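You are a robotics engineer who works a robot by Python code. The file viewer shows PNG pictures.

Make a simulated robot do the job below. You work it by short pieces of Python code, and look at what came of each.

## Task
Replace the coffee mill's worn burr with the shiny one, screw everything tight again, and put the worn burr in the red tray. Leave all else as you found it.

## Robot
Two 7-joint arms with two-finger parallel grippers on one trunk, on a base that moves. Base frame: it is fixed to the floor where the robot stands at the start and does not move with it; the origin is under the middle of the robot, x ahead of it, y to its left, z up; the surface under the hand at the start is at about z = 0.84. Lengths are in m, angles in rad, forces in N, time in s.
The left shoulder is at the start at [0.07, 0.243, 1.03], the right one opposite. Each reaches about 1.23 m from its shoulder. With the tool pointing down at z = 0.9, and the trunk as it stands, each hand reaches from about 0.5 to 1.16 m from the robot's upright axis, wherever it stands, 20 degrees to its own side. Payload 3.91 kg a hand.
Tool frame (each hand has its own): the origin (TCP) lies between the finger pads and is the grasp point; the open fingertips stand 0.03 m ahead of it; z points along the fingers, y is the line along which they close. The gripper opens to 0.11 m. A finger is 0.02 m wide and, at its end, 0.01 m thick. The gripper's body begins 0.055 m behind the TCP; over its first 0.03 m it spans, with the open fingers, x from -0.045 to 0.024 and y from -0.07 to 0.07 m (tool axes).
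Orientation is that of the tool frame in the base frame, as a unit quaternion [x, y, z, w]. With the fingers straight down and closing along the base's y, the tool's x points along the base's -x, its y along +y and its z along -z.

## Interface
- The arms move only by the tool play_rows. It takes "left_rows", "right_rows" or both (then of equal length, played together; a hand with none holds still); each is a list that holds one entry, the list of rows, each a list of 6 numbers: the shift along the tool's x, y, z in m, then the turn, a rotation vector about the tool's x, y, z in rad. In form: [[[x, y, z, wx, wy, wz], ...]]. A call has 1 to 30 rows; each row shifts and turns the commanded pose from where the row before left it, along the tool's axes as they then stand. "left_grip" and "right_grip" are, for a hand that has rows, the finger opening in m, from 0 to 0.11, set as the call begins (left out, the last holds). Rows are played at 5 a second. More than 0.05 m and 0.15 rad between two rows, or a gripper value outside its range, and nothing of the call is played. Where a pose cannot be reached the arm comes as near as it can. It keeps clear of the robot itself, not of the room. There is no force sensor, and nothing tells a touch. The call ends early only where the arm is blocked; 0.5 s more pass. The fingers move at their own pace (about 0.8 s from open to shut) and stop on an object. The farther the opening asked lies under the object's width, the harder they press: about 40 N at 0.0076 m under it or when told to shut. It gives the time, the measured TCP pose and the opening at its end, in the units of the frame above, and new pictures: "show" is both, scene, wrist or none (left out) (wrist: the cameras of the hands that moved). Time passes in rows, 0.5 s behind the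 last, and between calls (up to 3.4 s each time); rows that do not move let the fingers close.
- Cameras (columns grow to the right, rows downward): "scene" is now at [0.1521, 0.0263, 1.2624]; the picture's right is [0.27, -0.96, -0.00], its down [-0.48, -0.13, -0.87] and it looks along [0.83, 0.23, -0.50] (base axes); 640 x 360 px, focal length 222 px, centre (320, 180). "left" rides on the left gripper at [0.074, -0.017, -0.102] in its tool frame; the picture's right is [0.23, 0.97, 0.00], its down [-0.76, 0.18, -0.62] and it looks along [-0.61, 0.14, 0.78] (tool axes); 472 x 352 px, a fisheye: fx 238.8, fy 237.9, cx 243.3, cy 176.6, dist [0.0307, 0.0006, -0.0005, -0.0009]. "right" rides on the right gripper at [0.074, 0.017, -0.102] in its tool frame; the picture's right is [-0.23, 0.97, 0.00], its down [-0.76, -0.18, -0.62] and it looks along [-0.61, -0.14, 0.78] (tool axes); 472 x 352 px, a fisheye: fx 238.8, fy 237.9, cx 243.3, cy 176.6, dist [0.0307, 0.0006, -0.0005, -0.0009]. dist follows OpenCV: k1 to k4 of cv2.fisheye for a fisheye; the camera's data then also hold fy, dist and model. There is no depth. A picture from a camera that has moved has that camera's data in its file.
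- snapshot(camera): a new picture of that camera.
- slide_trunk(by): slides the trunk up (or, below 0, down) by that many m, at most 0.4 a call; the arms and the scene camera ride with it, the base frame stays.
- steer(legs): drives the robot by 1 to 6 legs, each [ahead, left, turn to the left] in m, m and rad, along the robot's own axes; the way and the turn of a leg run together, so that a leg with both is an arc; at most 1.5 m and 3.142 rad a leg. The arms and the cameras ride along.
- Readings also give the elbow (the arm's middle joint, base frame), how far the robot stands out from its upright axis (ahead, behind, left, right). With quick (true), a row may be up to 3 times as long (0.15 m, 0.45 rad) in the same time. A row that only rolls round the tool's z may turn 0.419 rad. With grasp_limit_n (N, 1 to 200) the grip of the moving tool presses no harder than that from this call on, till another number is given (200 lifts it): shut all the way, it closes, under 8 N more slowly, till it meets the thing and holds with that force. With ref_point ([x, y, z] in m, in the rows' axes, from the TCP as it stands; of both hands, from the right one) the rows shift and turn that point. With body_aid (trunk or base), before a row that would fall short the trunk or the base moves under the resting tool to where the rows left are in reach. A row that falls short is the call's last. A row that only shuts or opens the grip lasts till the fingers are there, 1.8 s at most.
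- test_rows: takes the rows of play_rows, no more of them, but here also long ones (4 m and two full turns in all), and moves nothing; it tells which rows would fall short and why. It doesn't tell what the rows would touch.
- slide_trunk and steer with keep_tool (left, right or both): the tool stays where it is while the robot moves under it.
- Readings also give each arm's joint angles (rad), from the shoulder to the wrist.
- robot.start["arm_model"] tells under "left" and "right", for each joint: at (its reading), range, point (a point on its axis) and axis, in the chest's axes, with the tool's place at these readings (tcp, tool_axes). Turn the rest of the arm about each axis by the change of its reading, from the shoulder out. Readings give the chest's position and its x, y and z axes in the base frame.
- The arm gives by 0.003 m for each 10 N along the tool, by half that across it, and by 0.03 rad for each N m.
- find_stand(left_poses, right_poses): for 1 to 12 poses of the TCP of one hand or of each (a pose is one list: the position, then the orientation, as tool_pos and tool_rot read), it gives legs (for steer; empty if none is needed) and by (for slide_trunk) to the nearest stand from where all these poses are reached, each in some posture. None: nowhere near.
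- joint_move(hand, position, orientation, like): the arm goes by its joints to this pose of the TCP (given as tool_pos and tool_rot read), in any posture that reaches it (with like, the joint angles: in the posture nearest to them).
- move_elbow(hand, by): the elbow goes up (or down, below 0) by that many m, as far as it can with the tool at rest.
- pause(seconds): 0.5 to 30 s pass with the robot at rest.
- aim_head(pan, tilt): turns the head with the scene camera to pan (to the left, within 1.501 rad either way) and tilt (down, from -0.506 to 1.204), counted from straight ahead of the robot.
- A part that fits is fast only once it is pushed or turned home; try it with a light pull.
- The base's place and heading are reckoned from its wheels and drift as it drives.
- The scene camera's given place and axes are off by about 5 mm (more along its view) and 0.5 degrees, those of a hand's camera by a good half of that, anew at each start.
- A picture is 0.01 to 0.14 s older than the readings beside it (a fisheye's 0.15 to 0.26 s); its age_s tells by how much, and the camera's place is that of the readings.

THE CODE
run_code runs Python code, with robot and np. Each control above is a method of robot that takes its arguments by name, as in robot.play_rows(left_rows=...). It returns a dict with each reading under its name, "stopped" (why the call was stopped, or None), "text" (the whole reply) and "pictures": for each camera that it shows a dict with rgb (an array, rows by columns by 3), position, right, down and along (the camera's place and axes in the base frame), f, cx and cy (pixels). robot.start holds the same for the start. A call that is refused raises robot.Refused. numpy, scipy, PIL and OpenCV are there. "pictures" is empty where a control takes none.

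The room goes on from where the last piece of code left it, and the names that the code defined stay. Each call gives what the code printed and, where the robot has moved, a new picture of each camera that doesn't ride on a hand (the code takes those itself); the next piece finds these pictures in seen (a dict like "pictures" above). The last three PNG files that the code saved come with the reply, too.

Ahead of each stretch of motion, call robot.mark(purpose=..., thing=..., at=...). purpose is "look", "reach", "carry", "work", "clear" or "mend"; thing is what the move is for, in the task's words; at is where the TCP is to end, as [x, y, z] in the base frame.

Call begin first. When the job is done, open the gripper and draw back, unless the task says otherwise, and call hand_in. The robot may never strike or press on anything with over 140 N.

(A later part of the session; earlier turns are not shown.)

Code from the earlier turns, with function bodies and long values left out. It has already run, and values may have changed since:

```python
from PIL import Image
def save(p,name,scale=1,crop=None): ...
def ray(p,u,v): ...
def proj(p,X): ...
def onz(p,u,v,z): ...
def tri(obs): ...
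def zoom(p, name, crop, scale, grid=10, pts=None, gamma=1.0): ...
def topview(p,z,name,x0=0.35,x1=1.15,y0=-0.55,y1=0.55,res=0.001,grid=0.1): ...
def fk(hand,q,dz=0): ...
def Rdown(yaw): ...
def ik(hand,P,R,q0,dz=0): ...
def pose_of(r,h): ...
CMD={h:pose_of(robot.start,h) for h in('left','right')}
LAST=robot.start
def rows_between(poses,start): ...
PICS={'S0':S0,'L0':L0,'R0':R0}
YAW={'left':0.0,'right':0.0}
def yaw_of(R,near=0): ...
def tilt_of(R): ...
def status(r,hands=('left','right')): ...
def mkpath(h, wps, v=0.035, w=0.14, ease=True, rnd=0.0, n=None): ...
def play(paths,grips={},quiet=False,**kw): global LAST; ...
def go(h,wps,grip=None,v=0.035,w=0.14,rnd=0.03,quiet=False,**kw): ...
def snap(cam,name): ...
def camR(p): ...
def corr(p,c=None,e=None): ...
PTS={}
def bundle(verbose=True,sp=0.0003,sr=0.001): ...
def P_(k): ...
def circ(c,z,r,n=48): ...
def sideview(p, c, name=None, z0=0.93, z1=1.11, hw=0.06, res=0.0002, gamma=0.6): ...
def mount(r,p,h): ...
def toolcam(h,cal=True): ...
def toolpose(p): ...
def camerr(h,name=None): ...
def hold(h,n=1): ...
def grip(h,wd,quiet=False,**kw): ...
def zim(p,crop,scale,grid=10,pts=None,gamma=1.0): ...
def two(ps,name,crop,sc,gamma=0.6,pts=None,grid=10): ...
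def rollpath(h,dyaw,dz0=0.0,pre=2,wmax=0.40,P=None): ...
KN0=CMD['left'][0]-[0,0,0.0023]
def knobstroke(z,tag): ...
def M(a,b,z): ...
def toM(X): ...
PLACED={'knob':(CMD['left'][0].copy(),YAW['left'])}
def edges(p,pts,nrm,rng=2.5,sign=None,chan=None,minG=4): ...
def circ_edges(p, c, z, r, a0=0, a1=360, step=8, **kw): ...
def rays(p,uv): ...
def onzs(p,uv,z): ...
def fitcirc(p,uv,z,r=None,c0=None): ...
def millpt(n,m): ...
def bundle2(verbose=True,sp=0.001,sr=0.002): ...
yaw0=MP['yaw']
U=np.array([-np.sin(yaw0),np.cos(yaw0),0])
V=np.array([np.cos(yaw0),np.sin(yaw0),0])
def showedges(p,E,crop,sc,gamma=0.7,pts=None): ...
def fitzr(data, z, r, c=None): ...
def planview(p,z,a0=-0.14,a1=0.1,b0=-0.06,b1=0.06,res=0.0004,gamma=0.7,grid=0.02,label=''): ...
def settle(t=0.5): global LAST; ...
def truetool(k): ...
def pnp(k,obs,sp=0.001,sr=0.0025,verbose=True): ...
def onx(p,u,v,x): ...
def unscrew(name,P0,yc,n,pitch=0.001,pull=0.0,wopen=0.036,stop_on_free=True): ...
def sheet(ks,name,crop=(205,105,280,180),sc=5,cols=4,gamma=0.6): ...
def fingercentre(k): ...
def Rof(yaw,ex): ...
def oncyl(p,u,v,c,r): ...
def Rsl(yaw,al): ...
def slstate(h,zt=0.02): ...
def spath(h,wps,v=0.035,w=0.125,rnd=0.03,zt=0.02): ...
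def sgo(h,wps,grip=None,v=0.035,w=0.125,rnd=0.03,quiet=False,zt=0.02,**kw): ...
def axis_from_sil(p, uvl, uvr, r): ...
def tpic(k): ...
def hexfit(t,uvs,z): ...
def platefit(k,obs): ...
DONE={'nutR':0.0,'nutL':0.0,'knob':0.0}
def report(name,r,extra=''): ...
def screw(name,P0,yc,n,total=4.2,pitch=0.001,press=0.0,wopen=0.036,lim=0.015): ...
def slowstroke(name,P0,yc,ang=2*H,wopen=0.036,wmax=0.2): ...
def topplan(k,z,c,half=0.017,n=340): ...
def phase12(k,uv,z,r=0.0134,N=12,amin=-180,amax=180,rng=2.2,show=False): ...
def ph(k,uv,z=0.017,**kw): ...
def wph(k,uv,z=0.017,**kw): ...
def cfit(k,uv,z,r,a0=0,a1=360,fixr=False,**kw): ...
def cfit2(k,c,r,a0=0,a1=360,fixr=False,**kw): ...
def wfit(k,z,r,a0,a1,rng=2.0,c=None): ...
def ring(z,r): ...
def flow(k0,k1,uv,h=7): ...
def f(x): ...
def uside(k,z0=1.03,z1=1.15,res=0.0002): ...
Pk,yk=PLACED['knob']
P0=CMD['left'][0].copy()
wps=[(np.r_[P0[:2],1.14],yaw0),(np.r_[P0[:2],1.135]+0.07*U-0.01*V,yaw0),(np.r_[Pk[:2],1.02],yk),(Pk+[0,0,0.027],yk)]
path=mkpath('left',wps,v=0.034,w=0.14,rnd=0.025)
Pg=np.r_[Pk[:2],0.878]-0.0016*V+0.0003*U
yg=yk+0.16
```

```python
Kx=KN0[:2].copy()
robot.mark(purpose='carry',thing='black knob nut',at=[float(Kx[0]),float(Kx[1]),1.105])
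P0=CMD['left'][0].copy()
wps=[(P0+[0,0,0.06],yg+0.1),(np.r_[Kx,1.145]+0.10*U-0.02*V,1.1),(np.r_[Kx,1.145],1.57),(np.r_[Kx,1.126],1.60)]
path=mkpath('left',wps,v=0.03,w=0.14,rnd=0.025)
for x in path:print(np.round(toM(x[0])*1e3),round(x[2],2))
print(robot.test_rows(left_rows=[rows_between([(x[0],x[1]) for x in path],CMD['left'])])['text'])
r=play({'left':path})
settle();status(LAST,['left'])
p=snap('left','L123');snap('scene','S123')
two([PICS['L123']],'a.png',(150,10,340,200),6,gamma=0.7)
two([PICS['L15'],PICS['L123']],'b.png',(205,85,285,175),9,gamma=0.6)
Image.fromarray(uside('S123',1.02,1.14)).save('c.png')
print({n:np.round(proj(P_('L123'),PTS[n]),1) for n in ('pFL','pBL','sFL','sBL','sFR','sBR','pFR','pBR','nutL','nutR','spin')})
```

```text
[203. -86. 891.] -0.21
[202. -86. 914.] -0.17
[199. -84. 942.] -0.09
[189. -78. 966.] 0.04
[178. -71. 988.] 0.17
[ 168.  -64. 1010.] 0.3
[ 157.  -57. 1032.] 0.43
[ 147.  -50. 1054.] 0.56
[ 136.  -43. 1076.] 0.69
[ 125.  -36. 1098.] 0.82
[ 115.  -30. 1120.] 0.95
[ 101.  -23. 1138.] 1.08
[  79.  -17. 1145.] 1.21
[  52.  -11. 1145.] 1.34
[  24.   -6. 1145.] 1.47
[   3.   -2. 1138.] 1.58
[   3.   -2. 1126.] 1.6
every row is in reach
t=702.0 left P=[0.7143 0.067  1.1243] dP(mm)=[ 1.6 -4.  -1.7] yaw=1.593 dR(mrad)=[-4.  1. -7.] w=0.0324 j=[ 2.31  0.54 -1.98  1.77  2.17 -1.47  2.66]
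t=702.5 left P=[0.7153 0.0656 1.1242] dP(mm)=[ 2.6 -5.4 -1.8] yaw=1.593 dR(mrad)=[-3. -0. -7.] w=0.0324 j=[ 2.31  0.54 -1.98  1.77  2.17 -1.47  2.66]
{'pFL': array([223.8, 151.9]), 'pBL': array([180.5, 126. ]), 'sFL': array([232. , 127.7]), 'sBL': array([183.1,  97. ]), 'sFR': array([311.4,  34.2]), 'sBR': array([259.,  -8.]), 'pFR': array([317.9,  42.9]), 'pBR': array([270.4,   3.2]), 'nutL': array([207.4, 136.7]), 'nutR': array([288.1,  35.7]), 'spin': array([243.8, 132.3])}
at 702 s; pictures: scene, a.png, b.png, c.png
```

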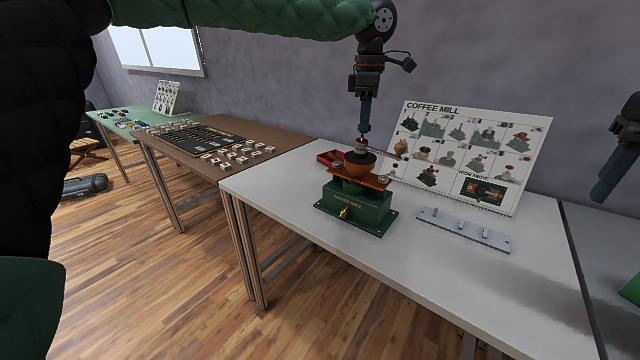

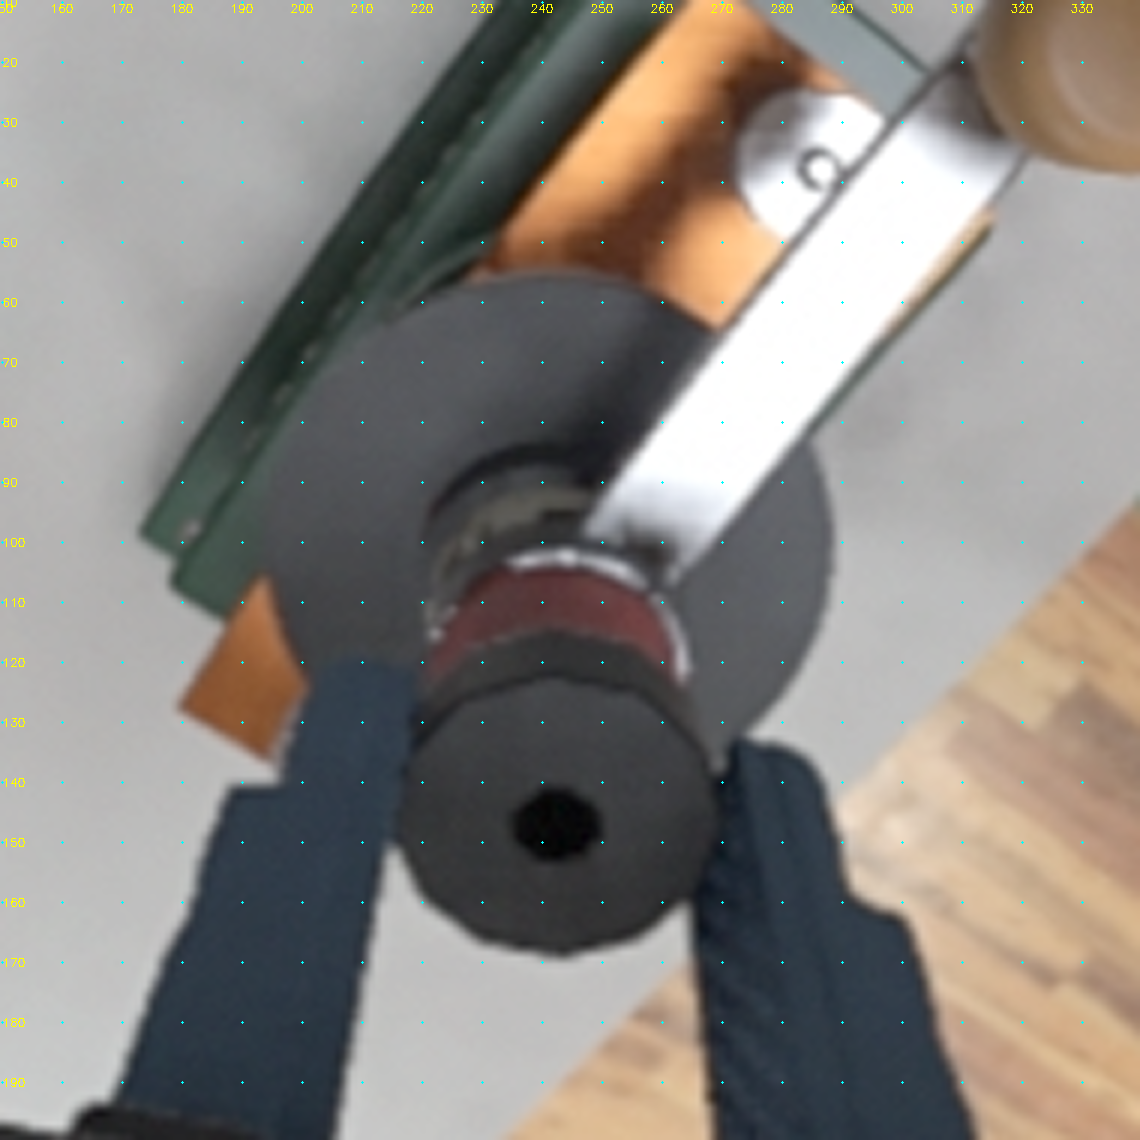

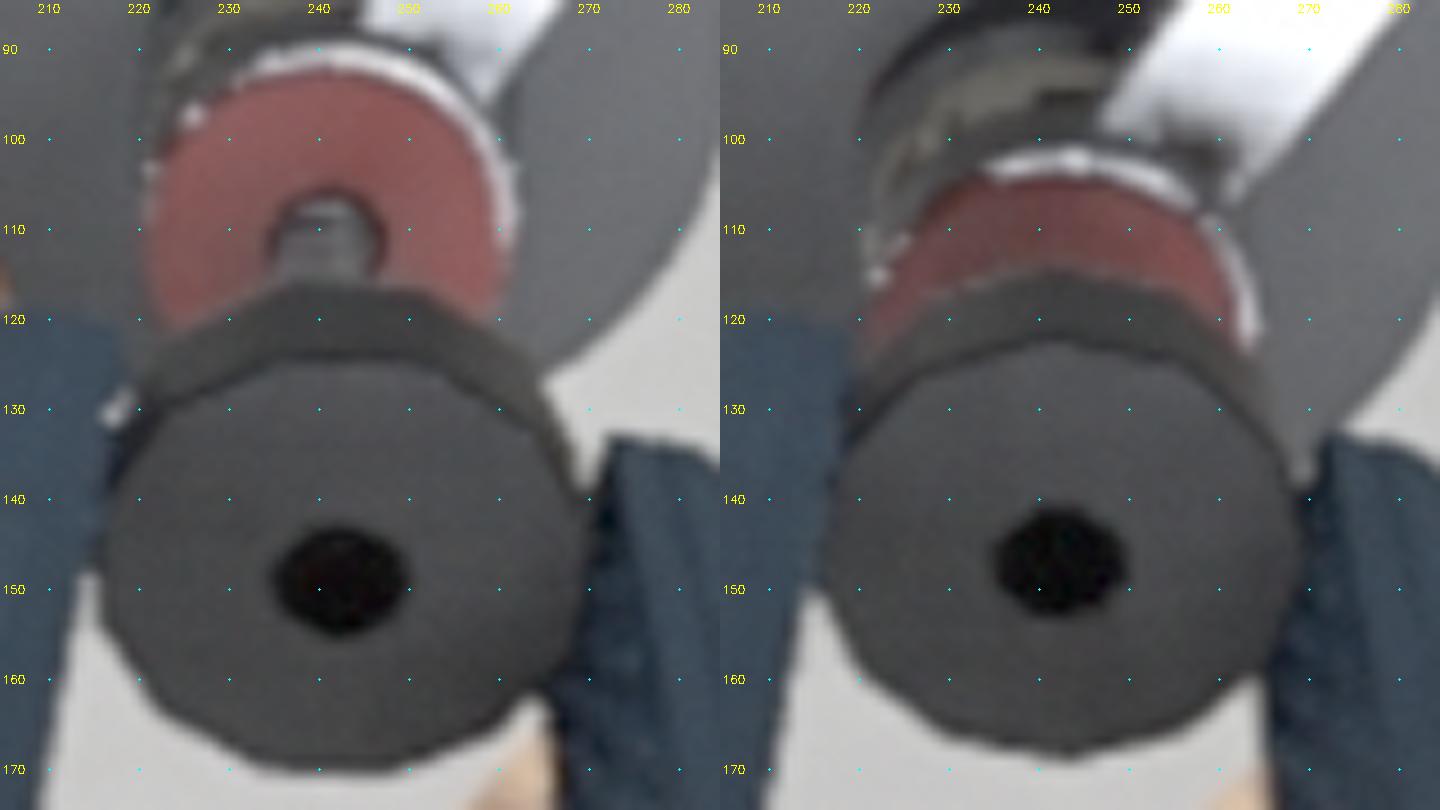

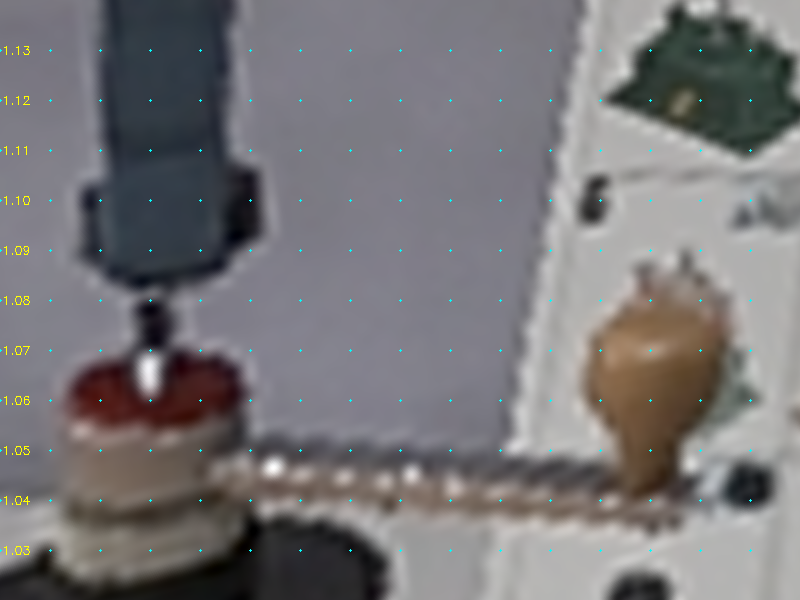

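```python
pnp('L123',{'nutR':(286.3,37.7),'pFR':(315.7,46),'pBL':(179,127.7),'sBL':(181.2,97.7)})
P,R=truetool('L123')
for z in (0.019,0.020):
    c=onz(tpic('L123'),242.3,147,z);print(c,np.round(toM(P+R@c)*1e3,1),np.round(toM(P+R@(c+[0,0,0.019]))*1e3,1))
def wfit2(k,c,r,a0,a1,rng=2.0,fixr=True,**kw):
    p=P_(k);c=np.array(c);z=c[2]
    for it in range(3):
        E=circ_edges(p,c,z,r,a0,a1,step=4,rng=rng,**kw);cc,rr,sd=fitcirc(p,E,z,r if fixr else None,c);c=np.r_[cc,z];r=rr
    return np.round(toM(c)*1e3,2),round(rr*1e3,2),round(sd,2),len(E)
print('lid',wfit2('L123',M(0,0.001,1.016),0.0444,-110,110),'washer',wfit2('L123',M(0,0,1.0625),0.016,-75,75,chan=(1,-0.5,-0.5)))
pnp('L120',{'nutR':(174.3,76),'nutL':(308.5,104.5)},verbose=False) if False else None
print('L120 washer',wfit2('L120',M(0,0,1.0625),0.016,0,360,fixr=False,chan=(1,-0.5,-0.5)),'lid',wfit2('L120',M(0,0.001,1.016),0.0444,-110,110),'tip',np.round(toM(onz(P_('L120'),242,135.3,1.0788))*1e3,1))
```

```text
L123 res [0.2 1.1 0.2 0.8] err [ 1.  -1.5 -1.   1.4  4.6 -0.8]
  tool [0.7128 0.0639 1.1224] mill [  -4.1    1.2 1122.4] minus cmd [ 0.1 -7.2 -3.6] zaxis(a,b) [-3.8  1. ] yaw 1.5987
[ 0.0009 -0.0009  0.019 ] [  -4.6    2.4 1103.4] [  -4.7    2.4 1084.4]
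[ 0.0003 -0.0008  0.02  ] [  -4.1    2.1 1102.4] [  -4.2    2.1 1083.4]
lid (array([  -0.12,    1.72, 1016.  ]), 44.4, np.float64(0.7), 43) washer (array([  -0.76,    0.38, 1062.5 ]), 16.0, np.float64(0.48), 38)
L120 washer (array([   1.45,    0.5 , 1062.5 ]), np.float64(16.6), np.float64(0.33), 90) lid (array([   2.11,    0.9 , 1016.  ]), 44.4, np.float64(0.57), 43) tip [   1.5    0.9 1078.8]
at 702 s; pictures: none, as the robot has not moved
```

```python
dk=0.0031*U-0.0011*V
r=go('left',[(np.r_[Kx,1.1235]+dk,1.60)],v=0.002)
settle();status(LAST,['left'])
p=snap('left','L124');snap('scene','S124')
two([PICS['L124']],'a.png',(150,10,340,200),6,gamma=0.7)
Image.fromarray(uside('S124',1.02,1.14)[:,:400]).save('c.png')
print('lid',wfit2('L124',M(0,0.001,1.016),0.0444,-110,110,rng=3),'washer',wfit2('L124',M(0,0,1.0625),0.016,-65,65,rng=3,chan=(1,-0.5,-0.5)))
P,R=truetool('L124');print(np.round(toM(P+R@np.array([0.0005,-0.0008,0.0385]))*1e3,1))
```

```text
t=704.2 left P=[0.7143 0.0713 1.1208] dP(mm)=[ 1.5 -3.  -2.7] yaw=1.593 dR(mrad)=[-3. -0. -7.] w=0.0324 j=[ 2.31  0.55 -1.98  1.77  2.17 -1.47  2.66]
t=704.7 left P=[0.7143 0.0713 1.1209] dP(mm)=[ 1.5 -3.  -2.6] yaw=1.593 dR(mrad)=[-3. -0. -7.] w=0.0324 j=[ 2.31  0.55 -1.98  1.77  2.17 -1.47  2.66]
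lid (array([   0.56,    0.8 , 1016.  ]), 44.4, np.float64(0.97), 42) washer (array([   0.06,   -0.88, 1062.5 ]), 16.0, np.float64(0.25), 33)
[   0.3   -0.3 1082.6]
at 705 s; pictures: scene, a.png, c.png
```

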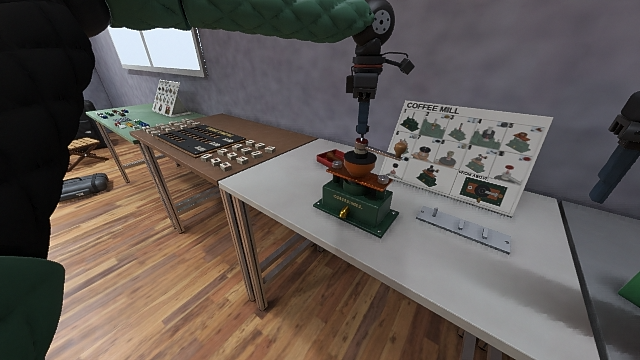

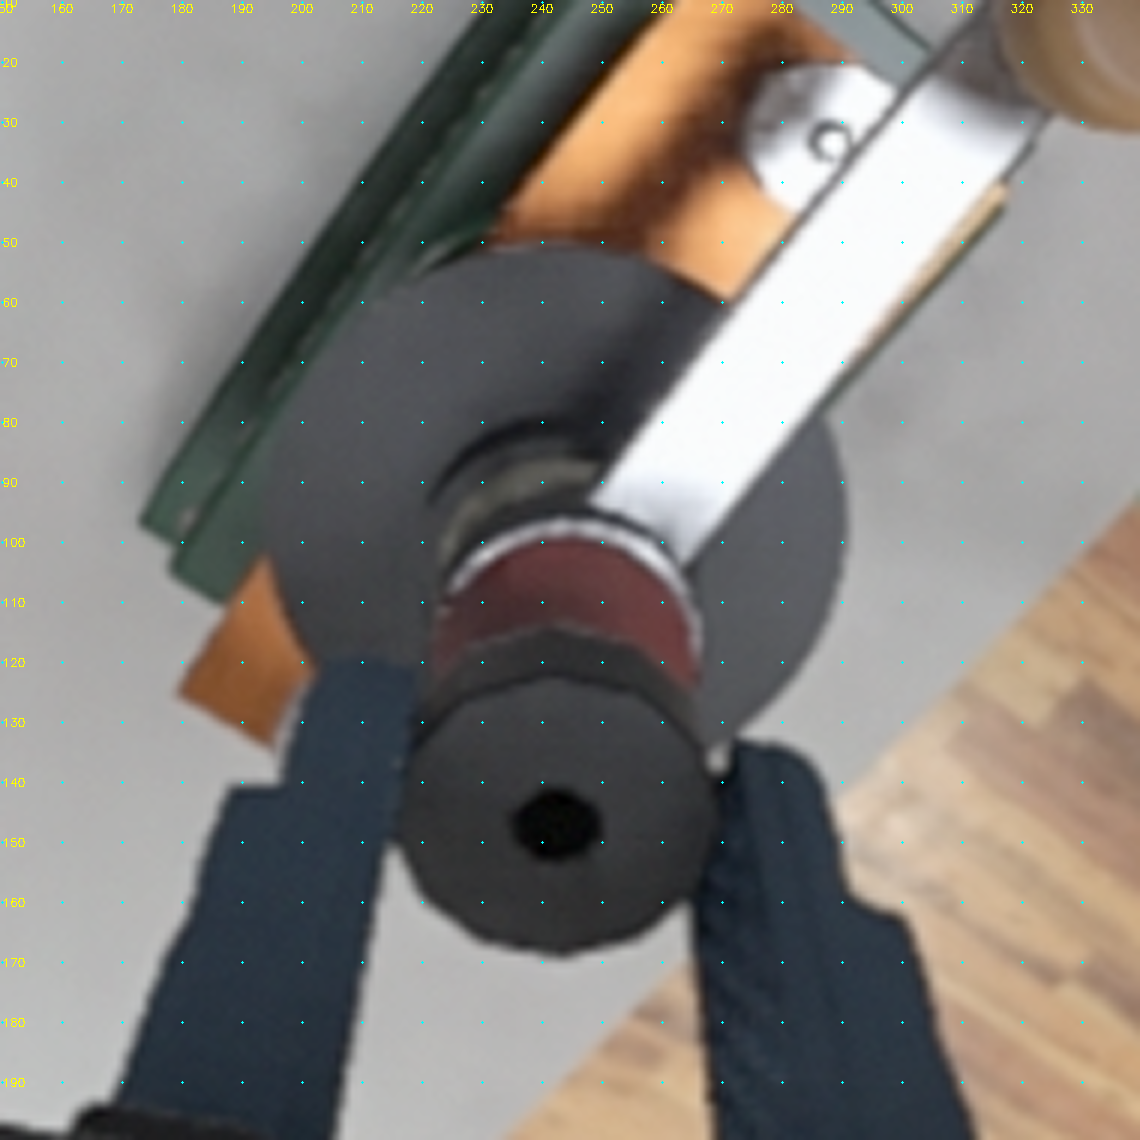

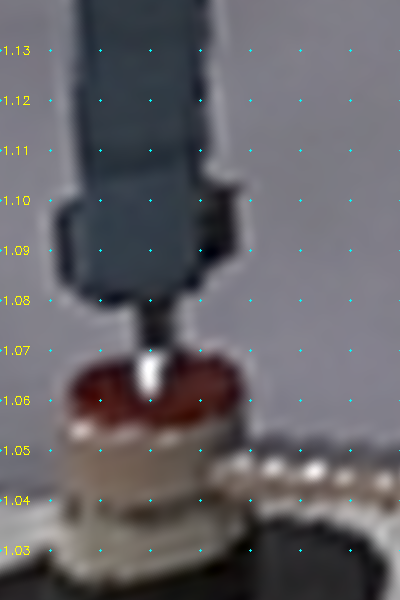

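```python
pnp('L124',{'nutR':(288,33.2),'pFR':(317.6,41.5),'pBL':(179.1,125),'sBL':(181.2,95.8)})
print('lid',wfit2('L124',M(0,0.001,1.016),0.0444,-110,110,rng=3),'washer',wfit2('L124',M(0,0,1.0625),0.016,-65,65,rng=3,chan=(1,-0.5,-0.5)))
P,R=truetool('L124');print(np.round(toM(P+R@np.array([0.0005,-0.0008,0.0385]))*1e3,1))
```

```text
L124 res [0.4 0.6 0.1 0.9] err [-0.3 -0.8  0.   0.5  2.4 -1.2]
  tool [0.7123 0.0684 1.1206] mill [  -0.1   -1.  1120.6] minus cmd [-0.6 -5.9 -2.9] zaxis(a,b) [-1.6  2.7] yaw 1.596
lid (array([  -0.12,    1.16, 1016.  ]), 44.4, np.float64(0.95), 42) washer (array([  -0.72,   -0.41, 1062.5 ]), 16.0, np.float64(0.25), 33)
[  -0.3    0.1 1082.1]
at 705 s; pictures: none, as the robot has not moved
```

```python
r=go('left',[(np.r_[Kx,1.113]+dk,1.60)],v=0.003)
p=snap('left','L125')
zr=pose_of(r,'left')[0][2]
if zr<1.1145:
    r=go('left',[(np.r_[Kx,1.1035]+dk*0.7,1.60)],v=0.003)
    settle();status(LAST,['left'])
    p=snap('left','L126');snap('scene','S126')
    two([PICS['L13'],PICS['L125'],PICS['L126']],'a.png',(205,95,280,175),7,gamma=0.5)
    Image.fromarray(np.hstack([uside('S13',1.02,1.14)[:,:400],uside('S126',1.02,1.14)[:,:400]])).save('c.png')
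else: two([PICS['L124'],PICS['L125']],'a.png',(205,95,280,175),7,gamma=0.5)
```

```text
t=706.0 left P=[0.7129 0.0722 1.1123] dP(mm)=[ 0.1 -2.1 -0.7] yaw=1.593 dR(mrad)=[-4. -1. -7.] w=0.0324 j=[ 2.3   0.55 -1.98  1.78  2.16 -1.46  2.66]
t=707.1 left P=[0.7147 0.0689 1.1087] dP(mm)=[ 1.9 -4.4  5.2] yaw=1.593 dR(mrad)=[-3. -3. -7.] w=0.0324 j=[ 2.3   0.55 -2.    1.78  2.16 -1.45  2.66]
t=707.6 left P=[0.7147 0.0689 1.1087] dP(mm)=[ 1.9 -4.4  5.2] yaw=1.593 dR(mrad)=[-3. -3. -7.] w=0.0324 j=[ 2.3   0.55 -2.    1.78  2.16 -1.45  2.66]
at 708 s; pictures: scene, a.png, c.png
```

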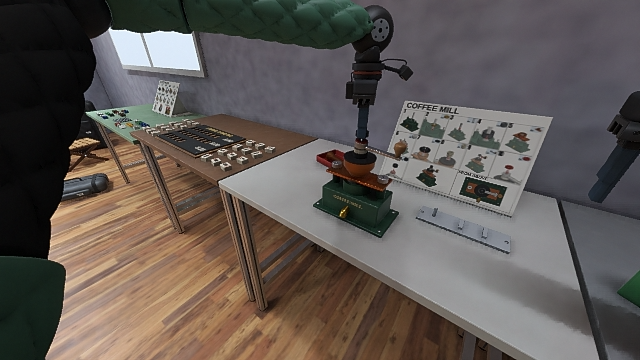

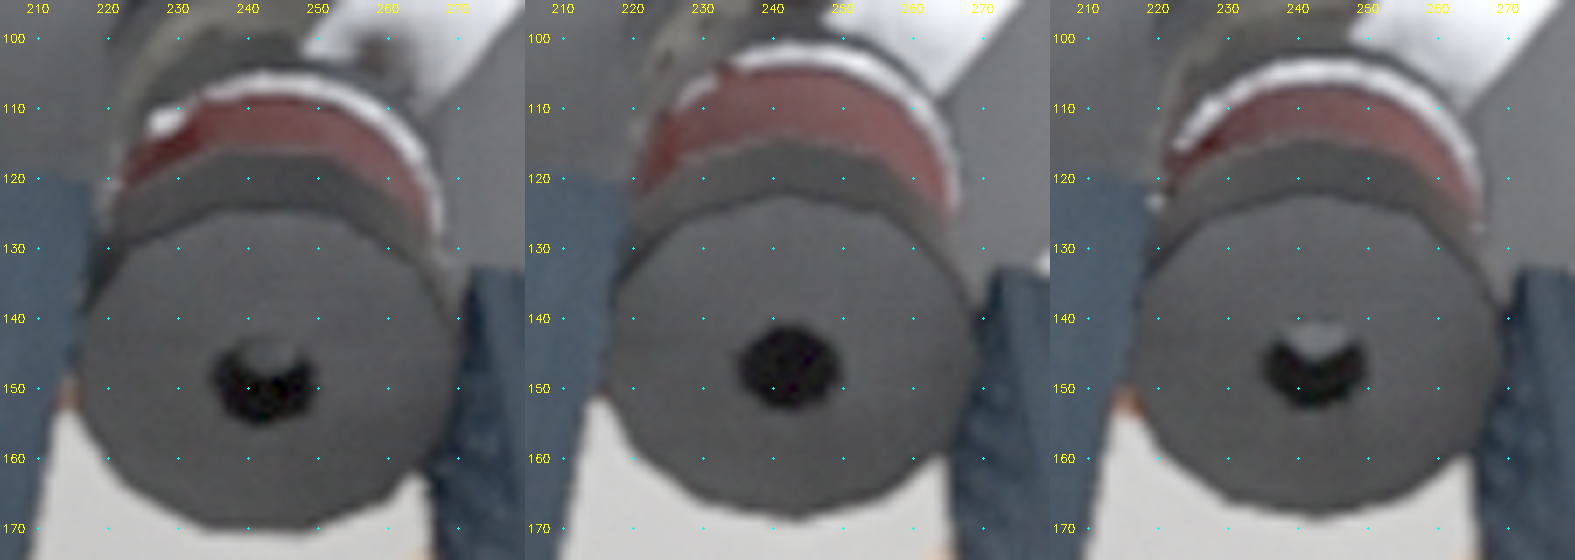

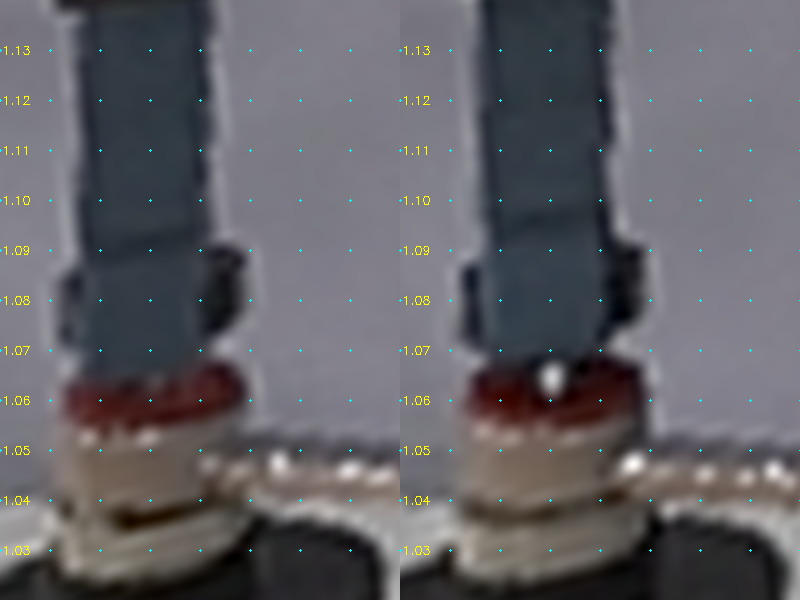

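```python
K1=np.r_[Kx,0]+dk*0.4
robot.mark(purpose='work',thing='black knob nut',at=[float(K1[0]),float(K1[1]),1.0995])
S=5.236
r=play({'left':rollpath('left',-S,pre=0,wmax=0.33,P=K1+[0,0,1.1045])},quiet=True);DONE['knob']+=S
kk=[report('knob',r)]
def kstroke(z,ang=S,press=0.0,wmax=0.38):
    ra=play({'left':rollpath('left',1.60-YAW['left'],wmax=0.40,P=K1+[0,0,z])},{'left':0.044},quiet=True)
    if ra['stopped']:return
    snap('left','knob_open%d'%len(kk))
    rb=play({'left':rollpath('left',-ang,wmax=wmax,dz0=-press)},{'left':0.0},quiet=True);DONE['knob']+=ang
    kk.append(report('knob',rb,'open %s'%np.round((pose_of(ra,'left')[0]-K1-[0,0,z])*1e3,1)))
kstroke(1.1048,press=0.0015)
sheet([kk[0],'knob_open1',kk[1],'L12','L10','L8','L11','L9'],'a.png',crop=(210,105,276,176),sc=6,gamma=0.5)
```

```text
knob_in1 turns 0.83 z 1.1080 dP [ 0.1 -2.9  3.5] yawerr -0.000 w 0.0324 t 711.8 
knob_in2 turns 1.67 z 1.1020 dP [ 1.6 -2.4 -1.3] yawerr -0.005 w 0.0316 t 720.5 open [ 1.6 -2.1 -2.4]
at 721 s; pictures: scene, a.png
```

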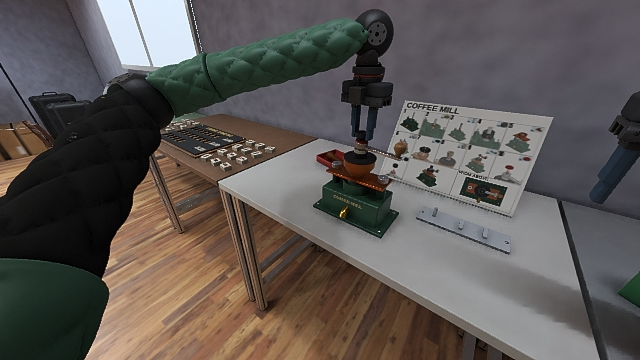

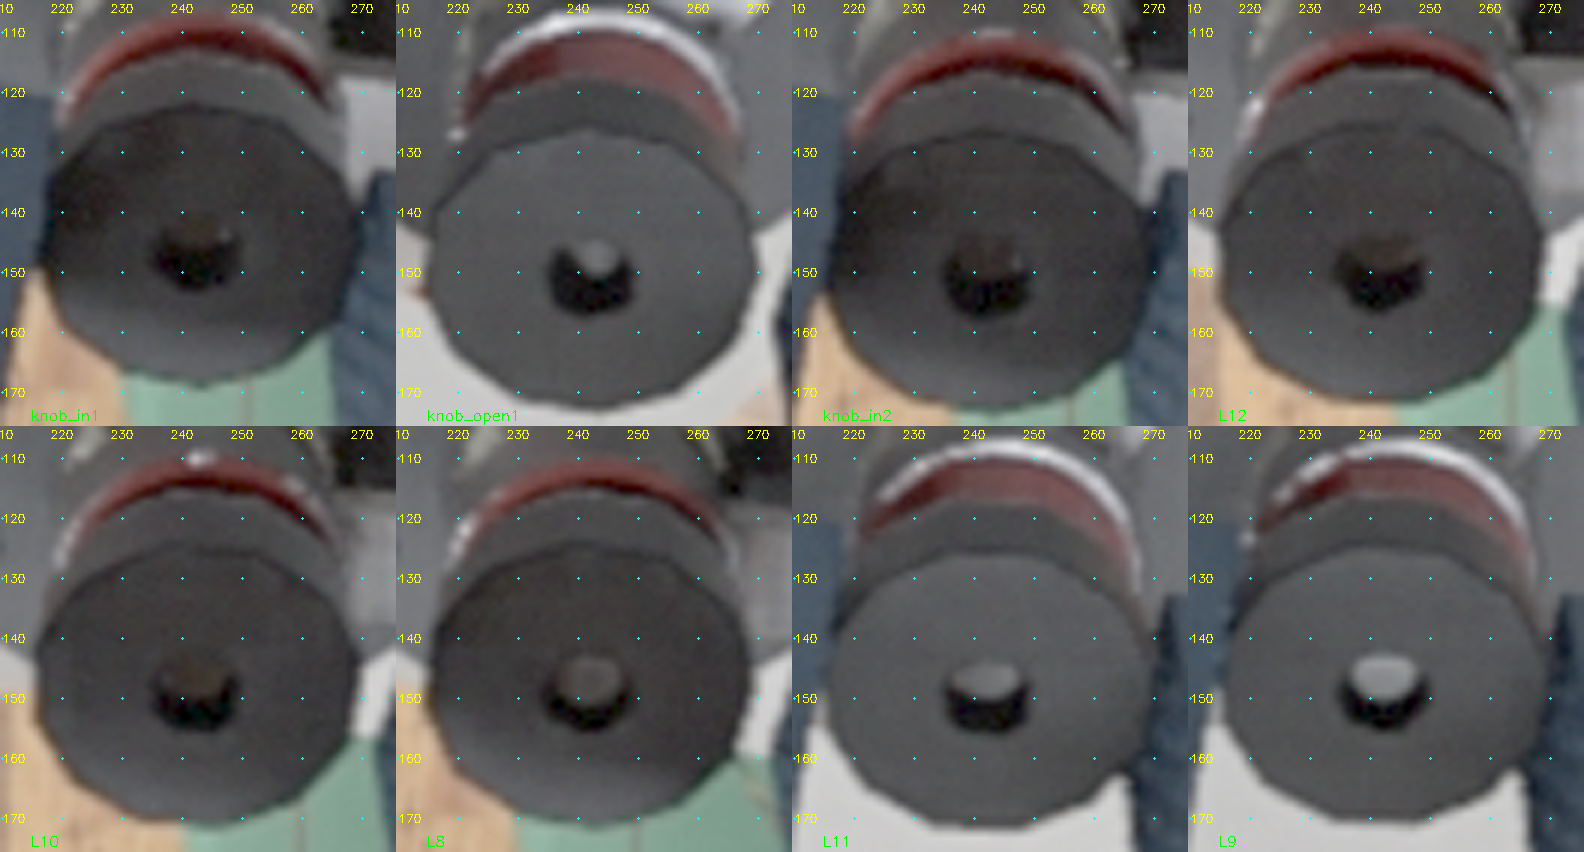

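```python
kstroke(1.1038,press=0.0005)
kstroke(1.1028,press=0.0005)
sheet(['knob_open2',kk[2],'knob_open3',kk[3],'L11','L10','L9','L8'],'a.png',crop=(210,105,276,176),sc=6,gamma=0.5)
for k in kk:print(k,phase12(k,(242.3,150),0.018,r=0.0166,amin=130,amax=230))
```

```text
knob_in3 turns 2.50 z 1.1003 dP [ 1.1 -3.  -3. ] yawerr -0.003 w 0.0319 t 729.3 open [ 1.4 -1.7 -1.6]
knob_in4 turns 3.33 z 1.0998 dP [ 1.2 -3.2 -2.5] yawerr -0.007 w 0.0317 t 738.1 open [ 1.3 -3.1 -2.7]
Traceback (most recent call last):
  File "code158", line 4, in <module>
    for k in kk:print(k,phase12(k,(242.3,150),0.018,r=0.0166,amin=130,amax=230))
                        ~~~~~~~^^^^^^^^^^^^^^^^^^^^^^^^^^^^^^^^^^^^^^^^^^^^^^^^
  File "code105", line 6, in phase12
    E=edges(t,u0,n,rng=rng);X=onzs(t,E,z)[:,:2]
                              ~~~~^^^^^^^
  File "code26", line 47, in onzs
    d=rays(p,uv);o=np.array(p['position']);return o+d*((z-o[2])/d[:,2])[:,None]
  File "code26", line 41, in rays
    x=(uv[:,0]-p['cx'])/p['f'];y=(uv[:,1]-p['cy'])/p['fy'];td=np.maximum(np.hypot(x,y),1e-9);k=p['dist'];t=td
       ~~^^^^^
IndexError: index 0 is out of bounds for axis 1 with size 0
at 738 s; pictures: scene, a.png
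```

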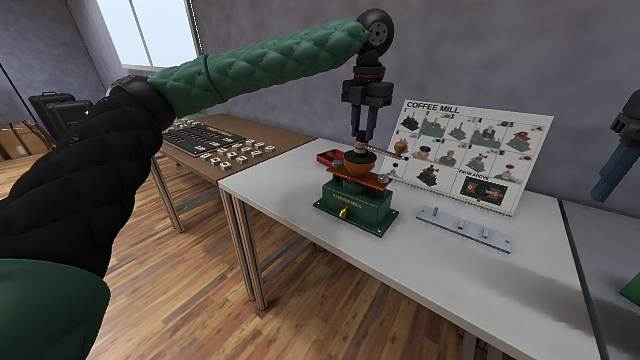

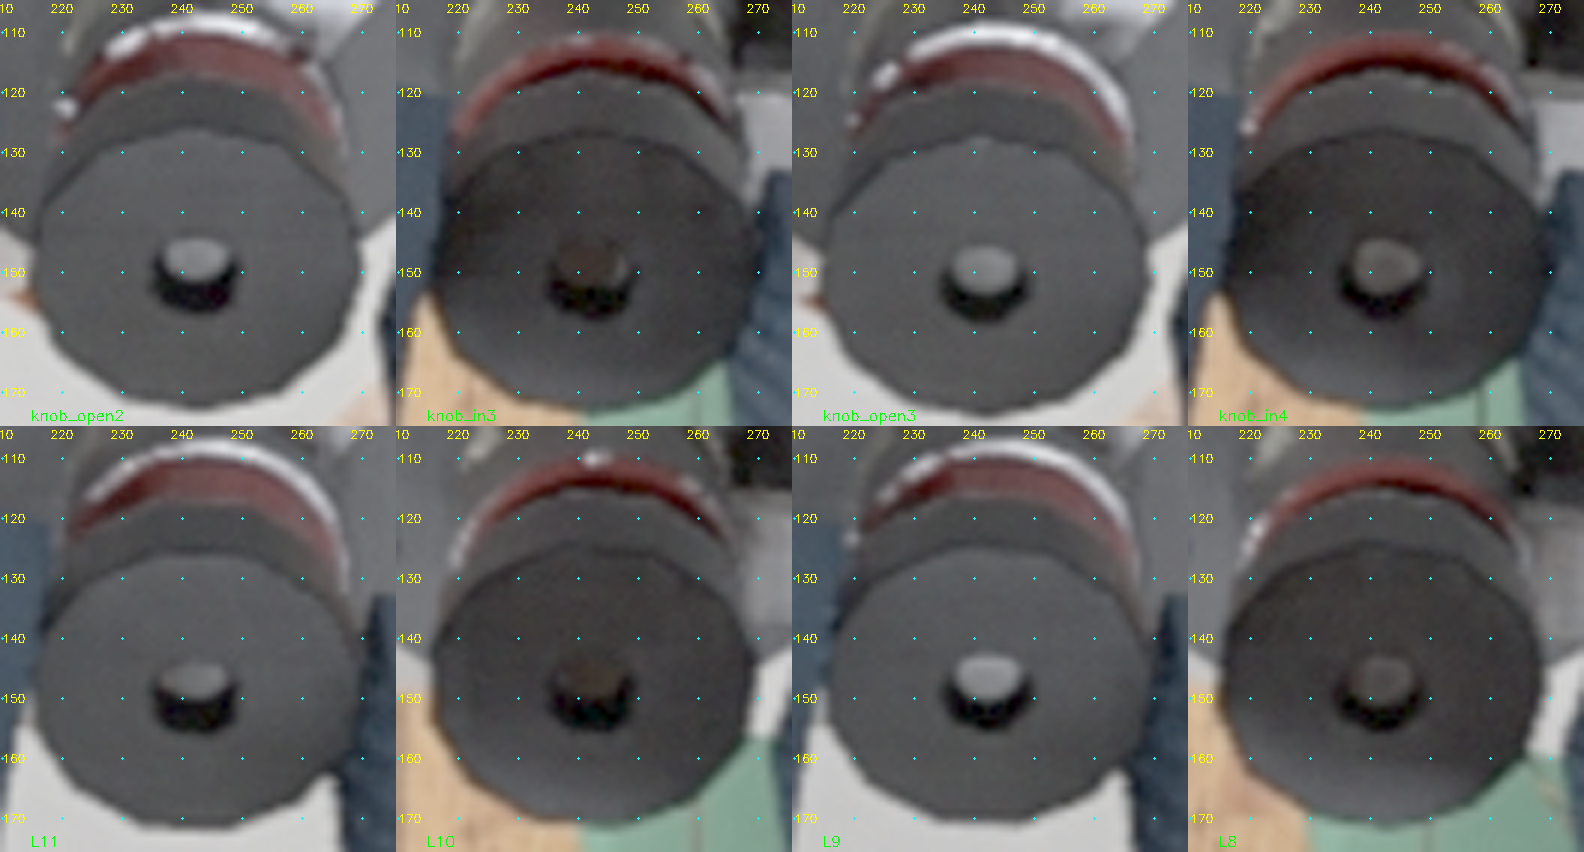

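```python
def kph(k,z=0.0175):
    best=None
    for v0 in (149,151,153):
        try:
            a=phase12(k,(242.3,v0),z,r=0.0164,amin=130,amax=230,rng=2.6)
            if best is None or (a[3],-a[2])>(best[3],-best[2]):best=a
        except Exception as e:pass
    y=np.degrees(yaw_of(truetool(k)[1],-1));print(k,'yaw %.1f'%y,best,'world %.1f'%((y-best[0])%30))
kstroke(1.1020,ang=3.95,wmax=0.33)
for k in ('L4','L5',kk[-2],kk[-1]):kph(k)
snap('scene','S127')
sheet(['L4','L5',kk[-2],kk[-1]],'a.png',crop=(210,105,276,176),sc=6,gamma=0.5)
Image.fromarray(np.hstack([uside('S3',1.0,1.12),uside('S127',1.0,1.12)])).save('c.png')
```

```text
knob_in5 turns 3.96 z 1.0999 dP [-0.2 -3.8 -2.1] yawerr 0.001 w 0.0318 t 746.4 open [ 1.8 -2.8 -2.2]
L4 yaw -226.1 (np.float64(-9.2), array([-0.63, -1.13, 16.19]), 0.063, 50) world 23.1
L5 yaw -226.2 (np.float64(-8.4), array([-2.42, -0.32, 16.1 ]), 0.081, 50) world 22.2
knob_in4 yaw -208.6 (np.float64(2.0), array([-1.6 , -0.53, 16.06]), 0.056, 50) world 29.4
knob_in5 yaw -134.5 (np.float64(0.8), array([-0.94, -0.36, 16.3 ]), 0.061, 50) world 14.7
at 746 s; pictures: scene, a.png, c.png
```

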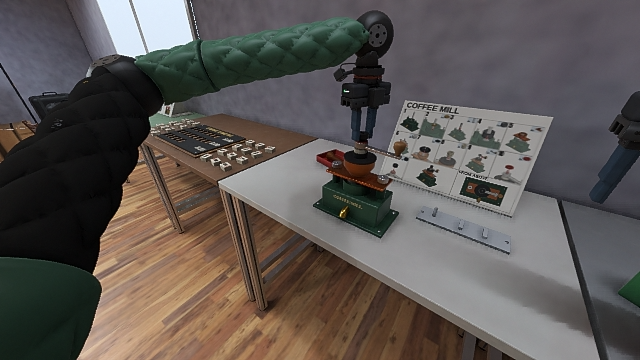

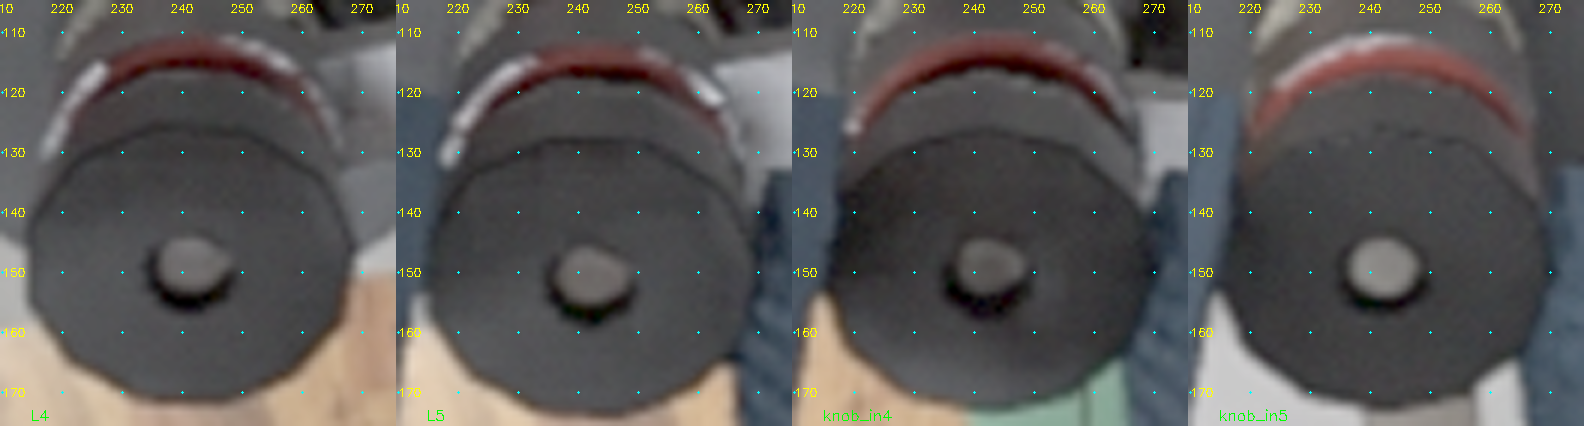

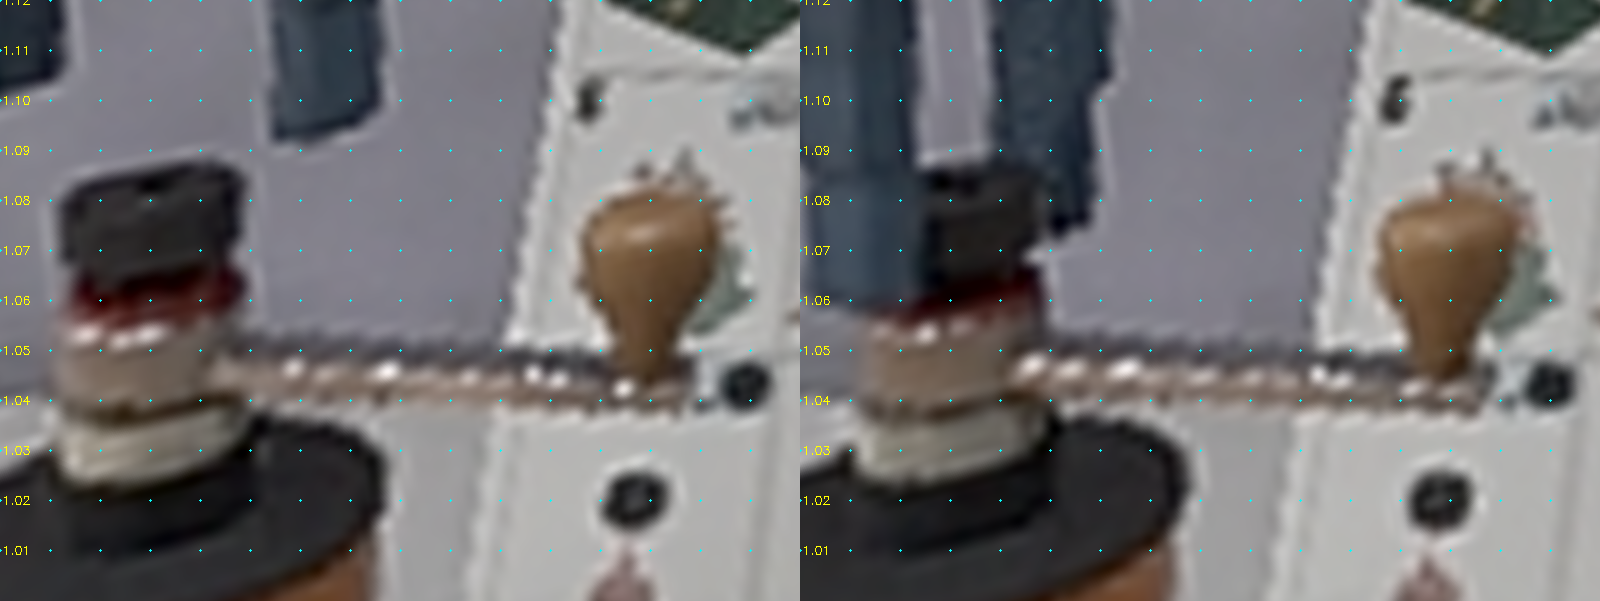

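```python
for i in range(2):
    r=play({'left':rollpath('left',-0.38,pre=0,wmax=0.12)},quiet=True);DONE['knob']+=0.38
    kk.append(report('knob',r));kph(kk[-1])
    if yaw_of(pose_of(r,'left')[1],YAW['left'])-YAW['left']>0.012:break
sheet(kk[-3:],'a.png',crop=(210,105,276,176),sc=7,gamma=0.5,cols=3)
snap('scene','S128')
Image.fromarray(np.hstack([uside('S3',1.0,1.12),uside('S128',1.0,1.12)])).save('c.png')
```

```text
knob_in6 turns 4.02 z 1.1005 dP [ 3.1 -2.9 -1.5] yawerr 0.026 w 0.0326 t 747.6 
knob_in6 yaw -154.9 (np.float64(-2.5), array([-1.52, -0.39, 16.26]), 0.043, 50) world 27.6
at 748 s; pictures: scene, a.png, c.png
```

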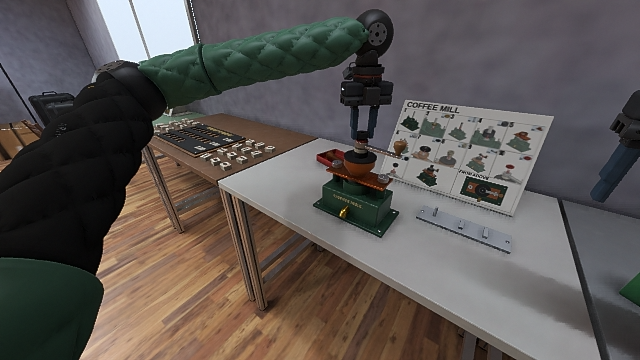

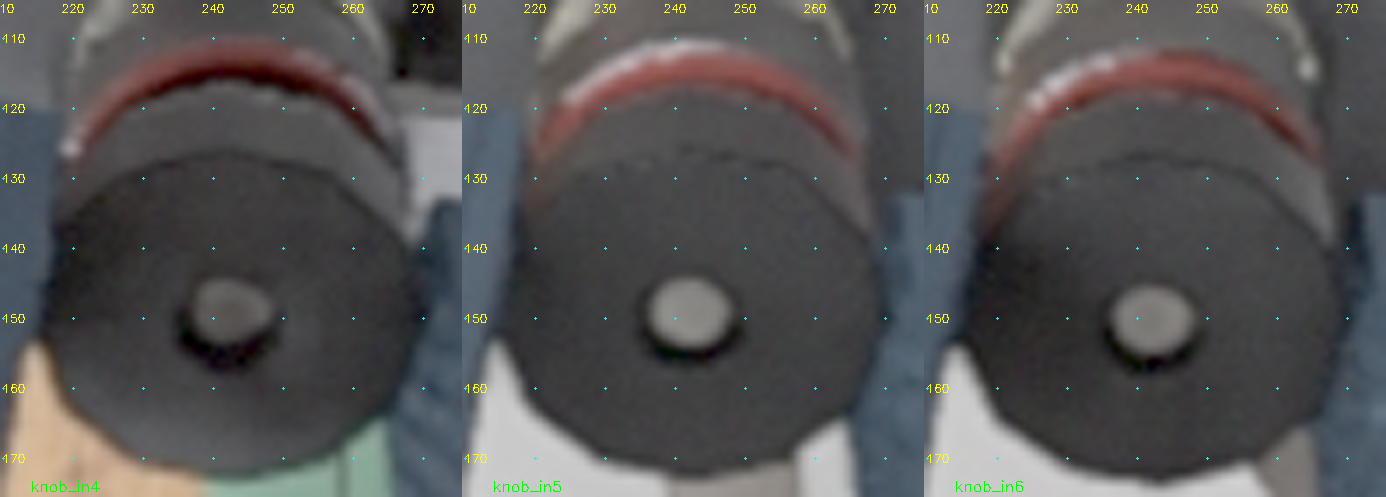

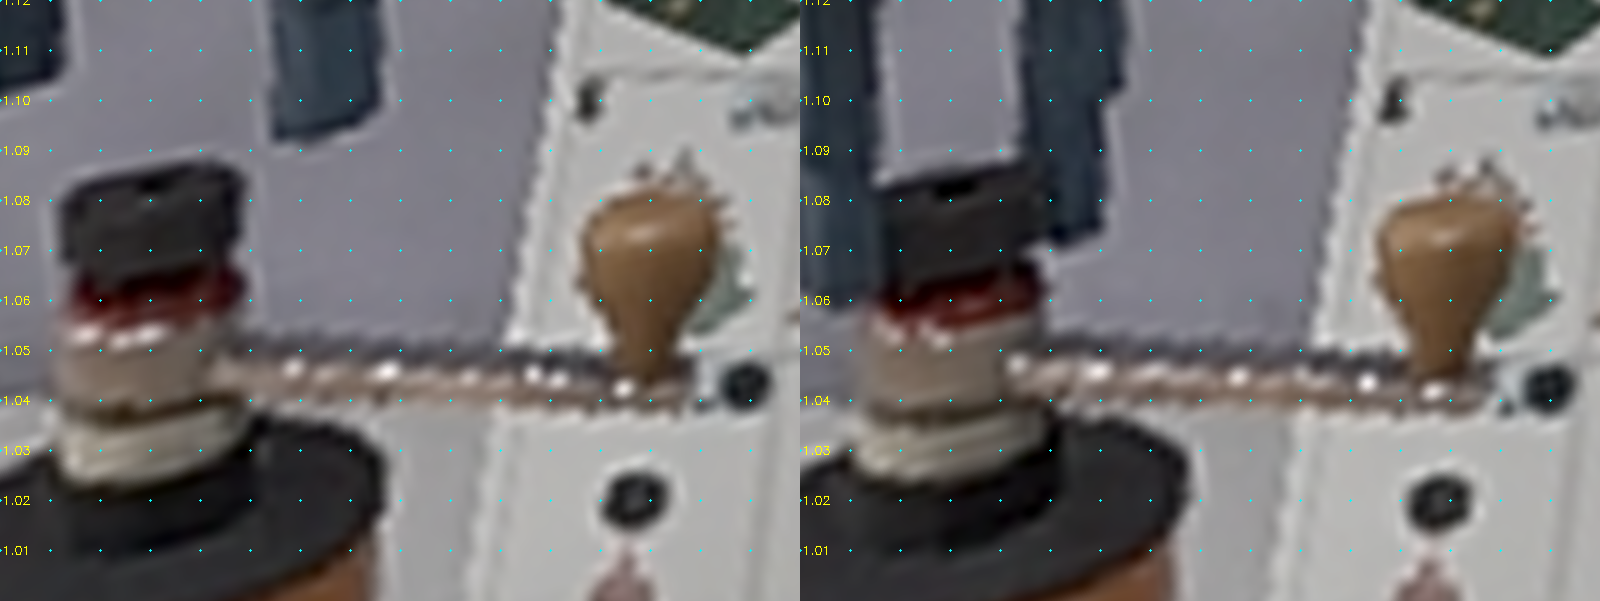

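```python
r=play({'left':rollpath('left',-0.15,pre=0,wmax=0.06)},quiet=True);DONE['knob']+=0.15
kk.append(report('knob',r));kph(kk[-1])
sheet(kk[-2:],'a.png',crop=(210,105,276,176),sc=8,gamma=0.5,cols=2)
```

```text
knob_in7 turns 4.05 z 1.1006 dP [ 3.5 -3.  -1.4] yawerr 0.019 w 0.0329 t 748.6 
knob_in7 yaw -163.8 (np.float64(-11.7), array([-2.25, -0.52, 16.06]), 0.053, 50) world 27.9
at 749 s; pictures: scene, a.png
```

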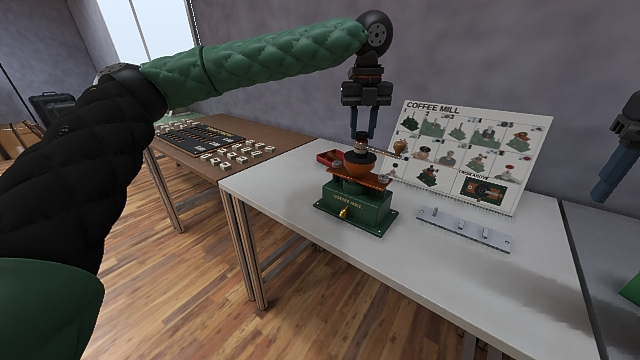

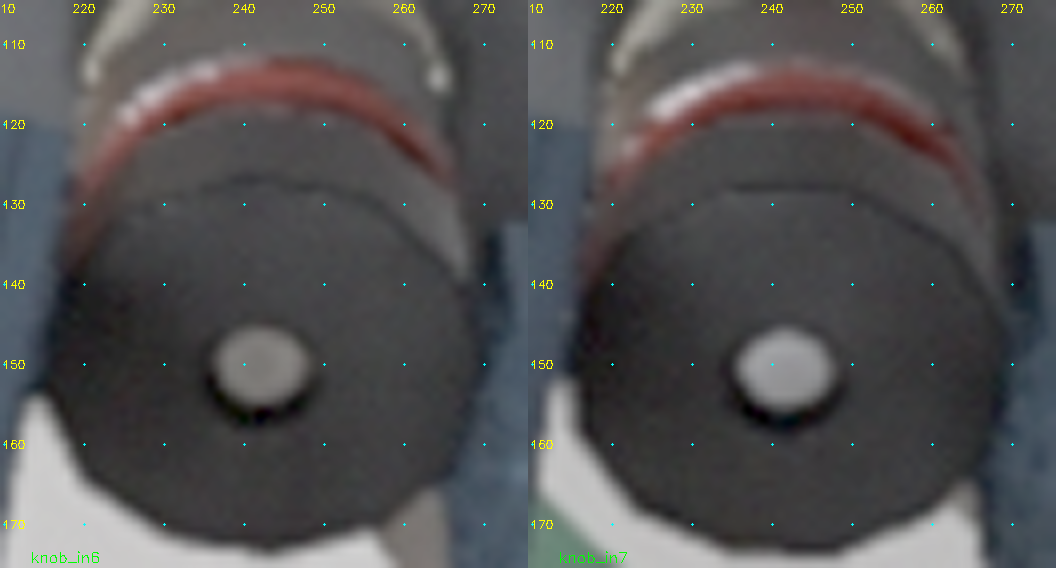

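```python
P0=CMD['left'][0].copy();y0=YAW['left']
PE=M(0.27,-0.16,1.12)
robot.mark(purpose='clear',thing='black knob nut',at=[float(x) for x in PE])
path=hold('left',2)+mkpath('left',[(np.r_[P0[:2],1.165],y0),(PE,-1.6)],v=0.03,w=0.14,rnd=0.025)
print(robot.test_rows(left_rows=[rows_between([(x[0],x[1]) for x in path],CMD['left'])])['text'])
r=play({'left':path},{'left':0.07})
settle()
ps=snap('scene','S130');pl=snap('left','L130');pr=snap('right','R130')
two([PICS['S0'],ps],'a.png',(290,110,440,250),6,gamma=0.8)
Image.fromarray(np.hstack([pl['rgb'],pr['rgb']])).resize((1888,704)).save('b.png')
Image.fromarray(np.vstack([PICS['S0']['rgb'],ps['rgb']])).resize((1280,1440)).save('c.png')
```

```text
every row is in reach
t=753.1 left P=[0.6653 0.3768 1.118 ] dP(mm)=[-0.7 -1.6 -2. ] yaw=-1.599 dR(mrad)=[-4. -1.  1.] w=0.0697 j=[ 2.12  1.1  -1.69  1.9   1.92 -1.83 -0.77]
at 754 s; pictures: scene, a.png, b.png, c.png
```

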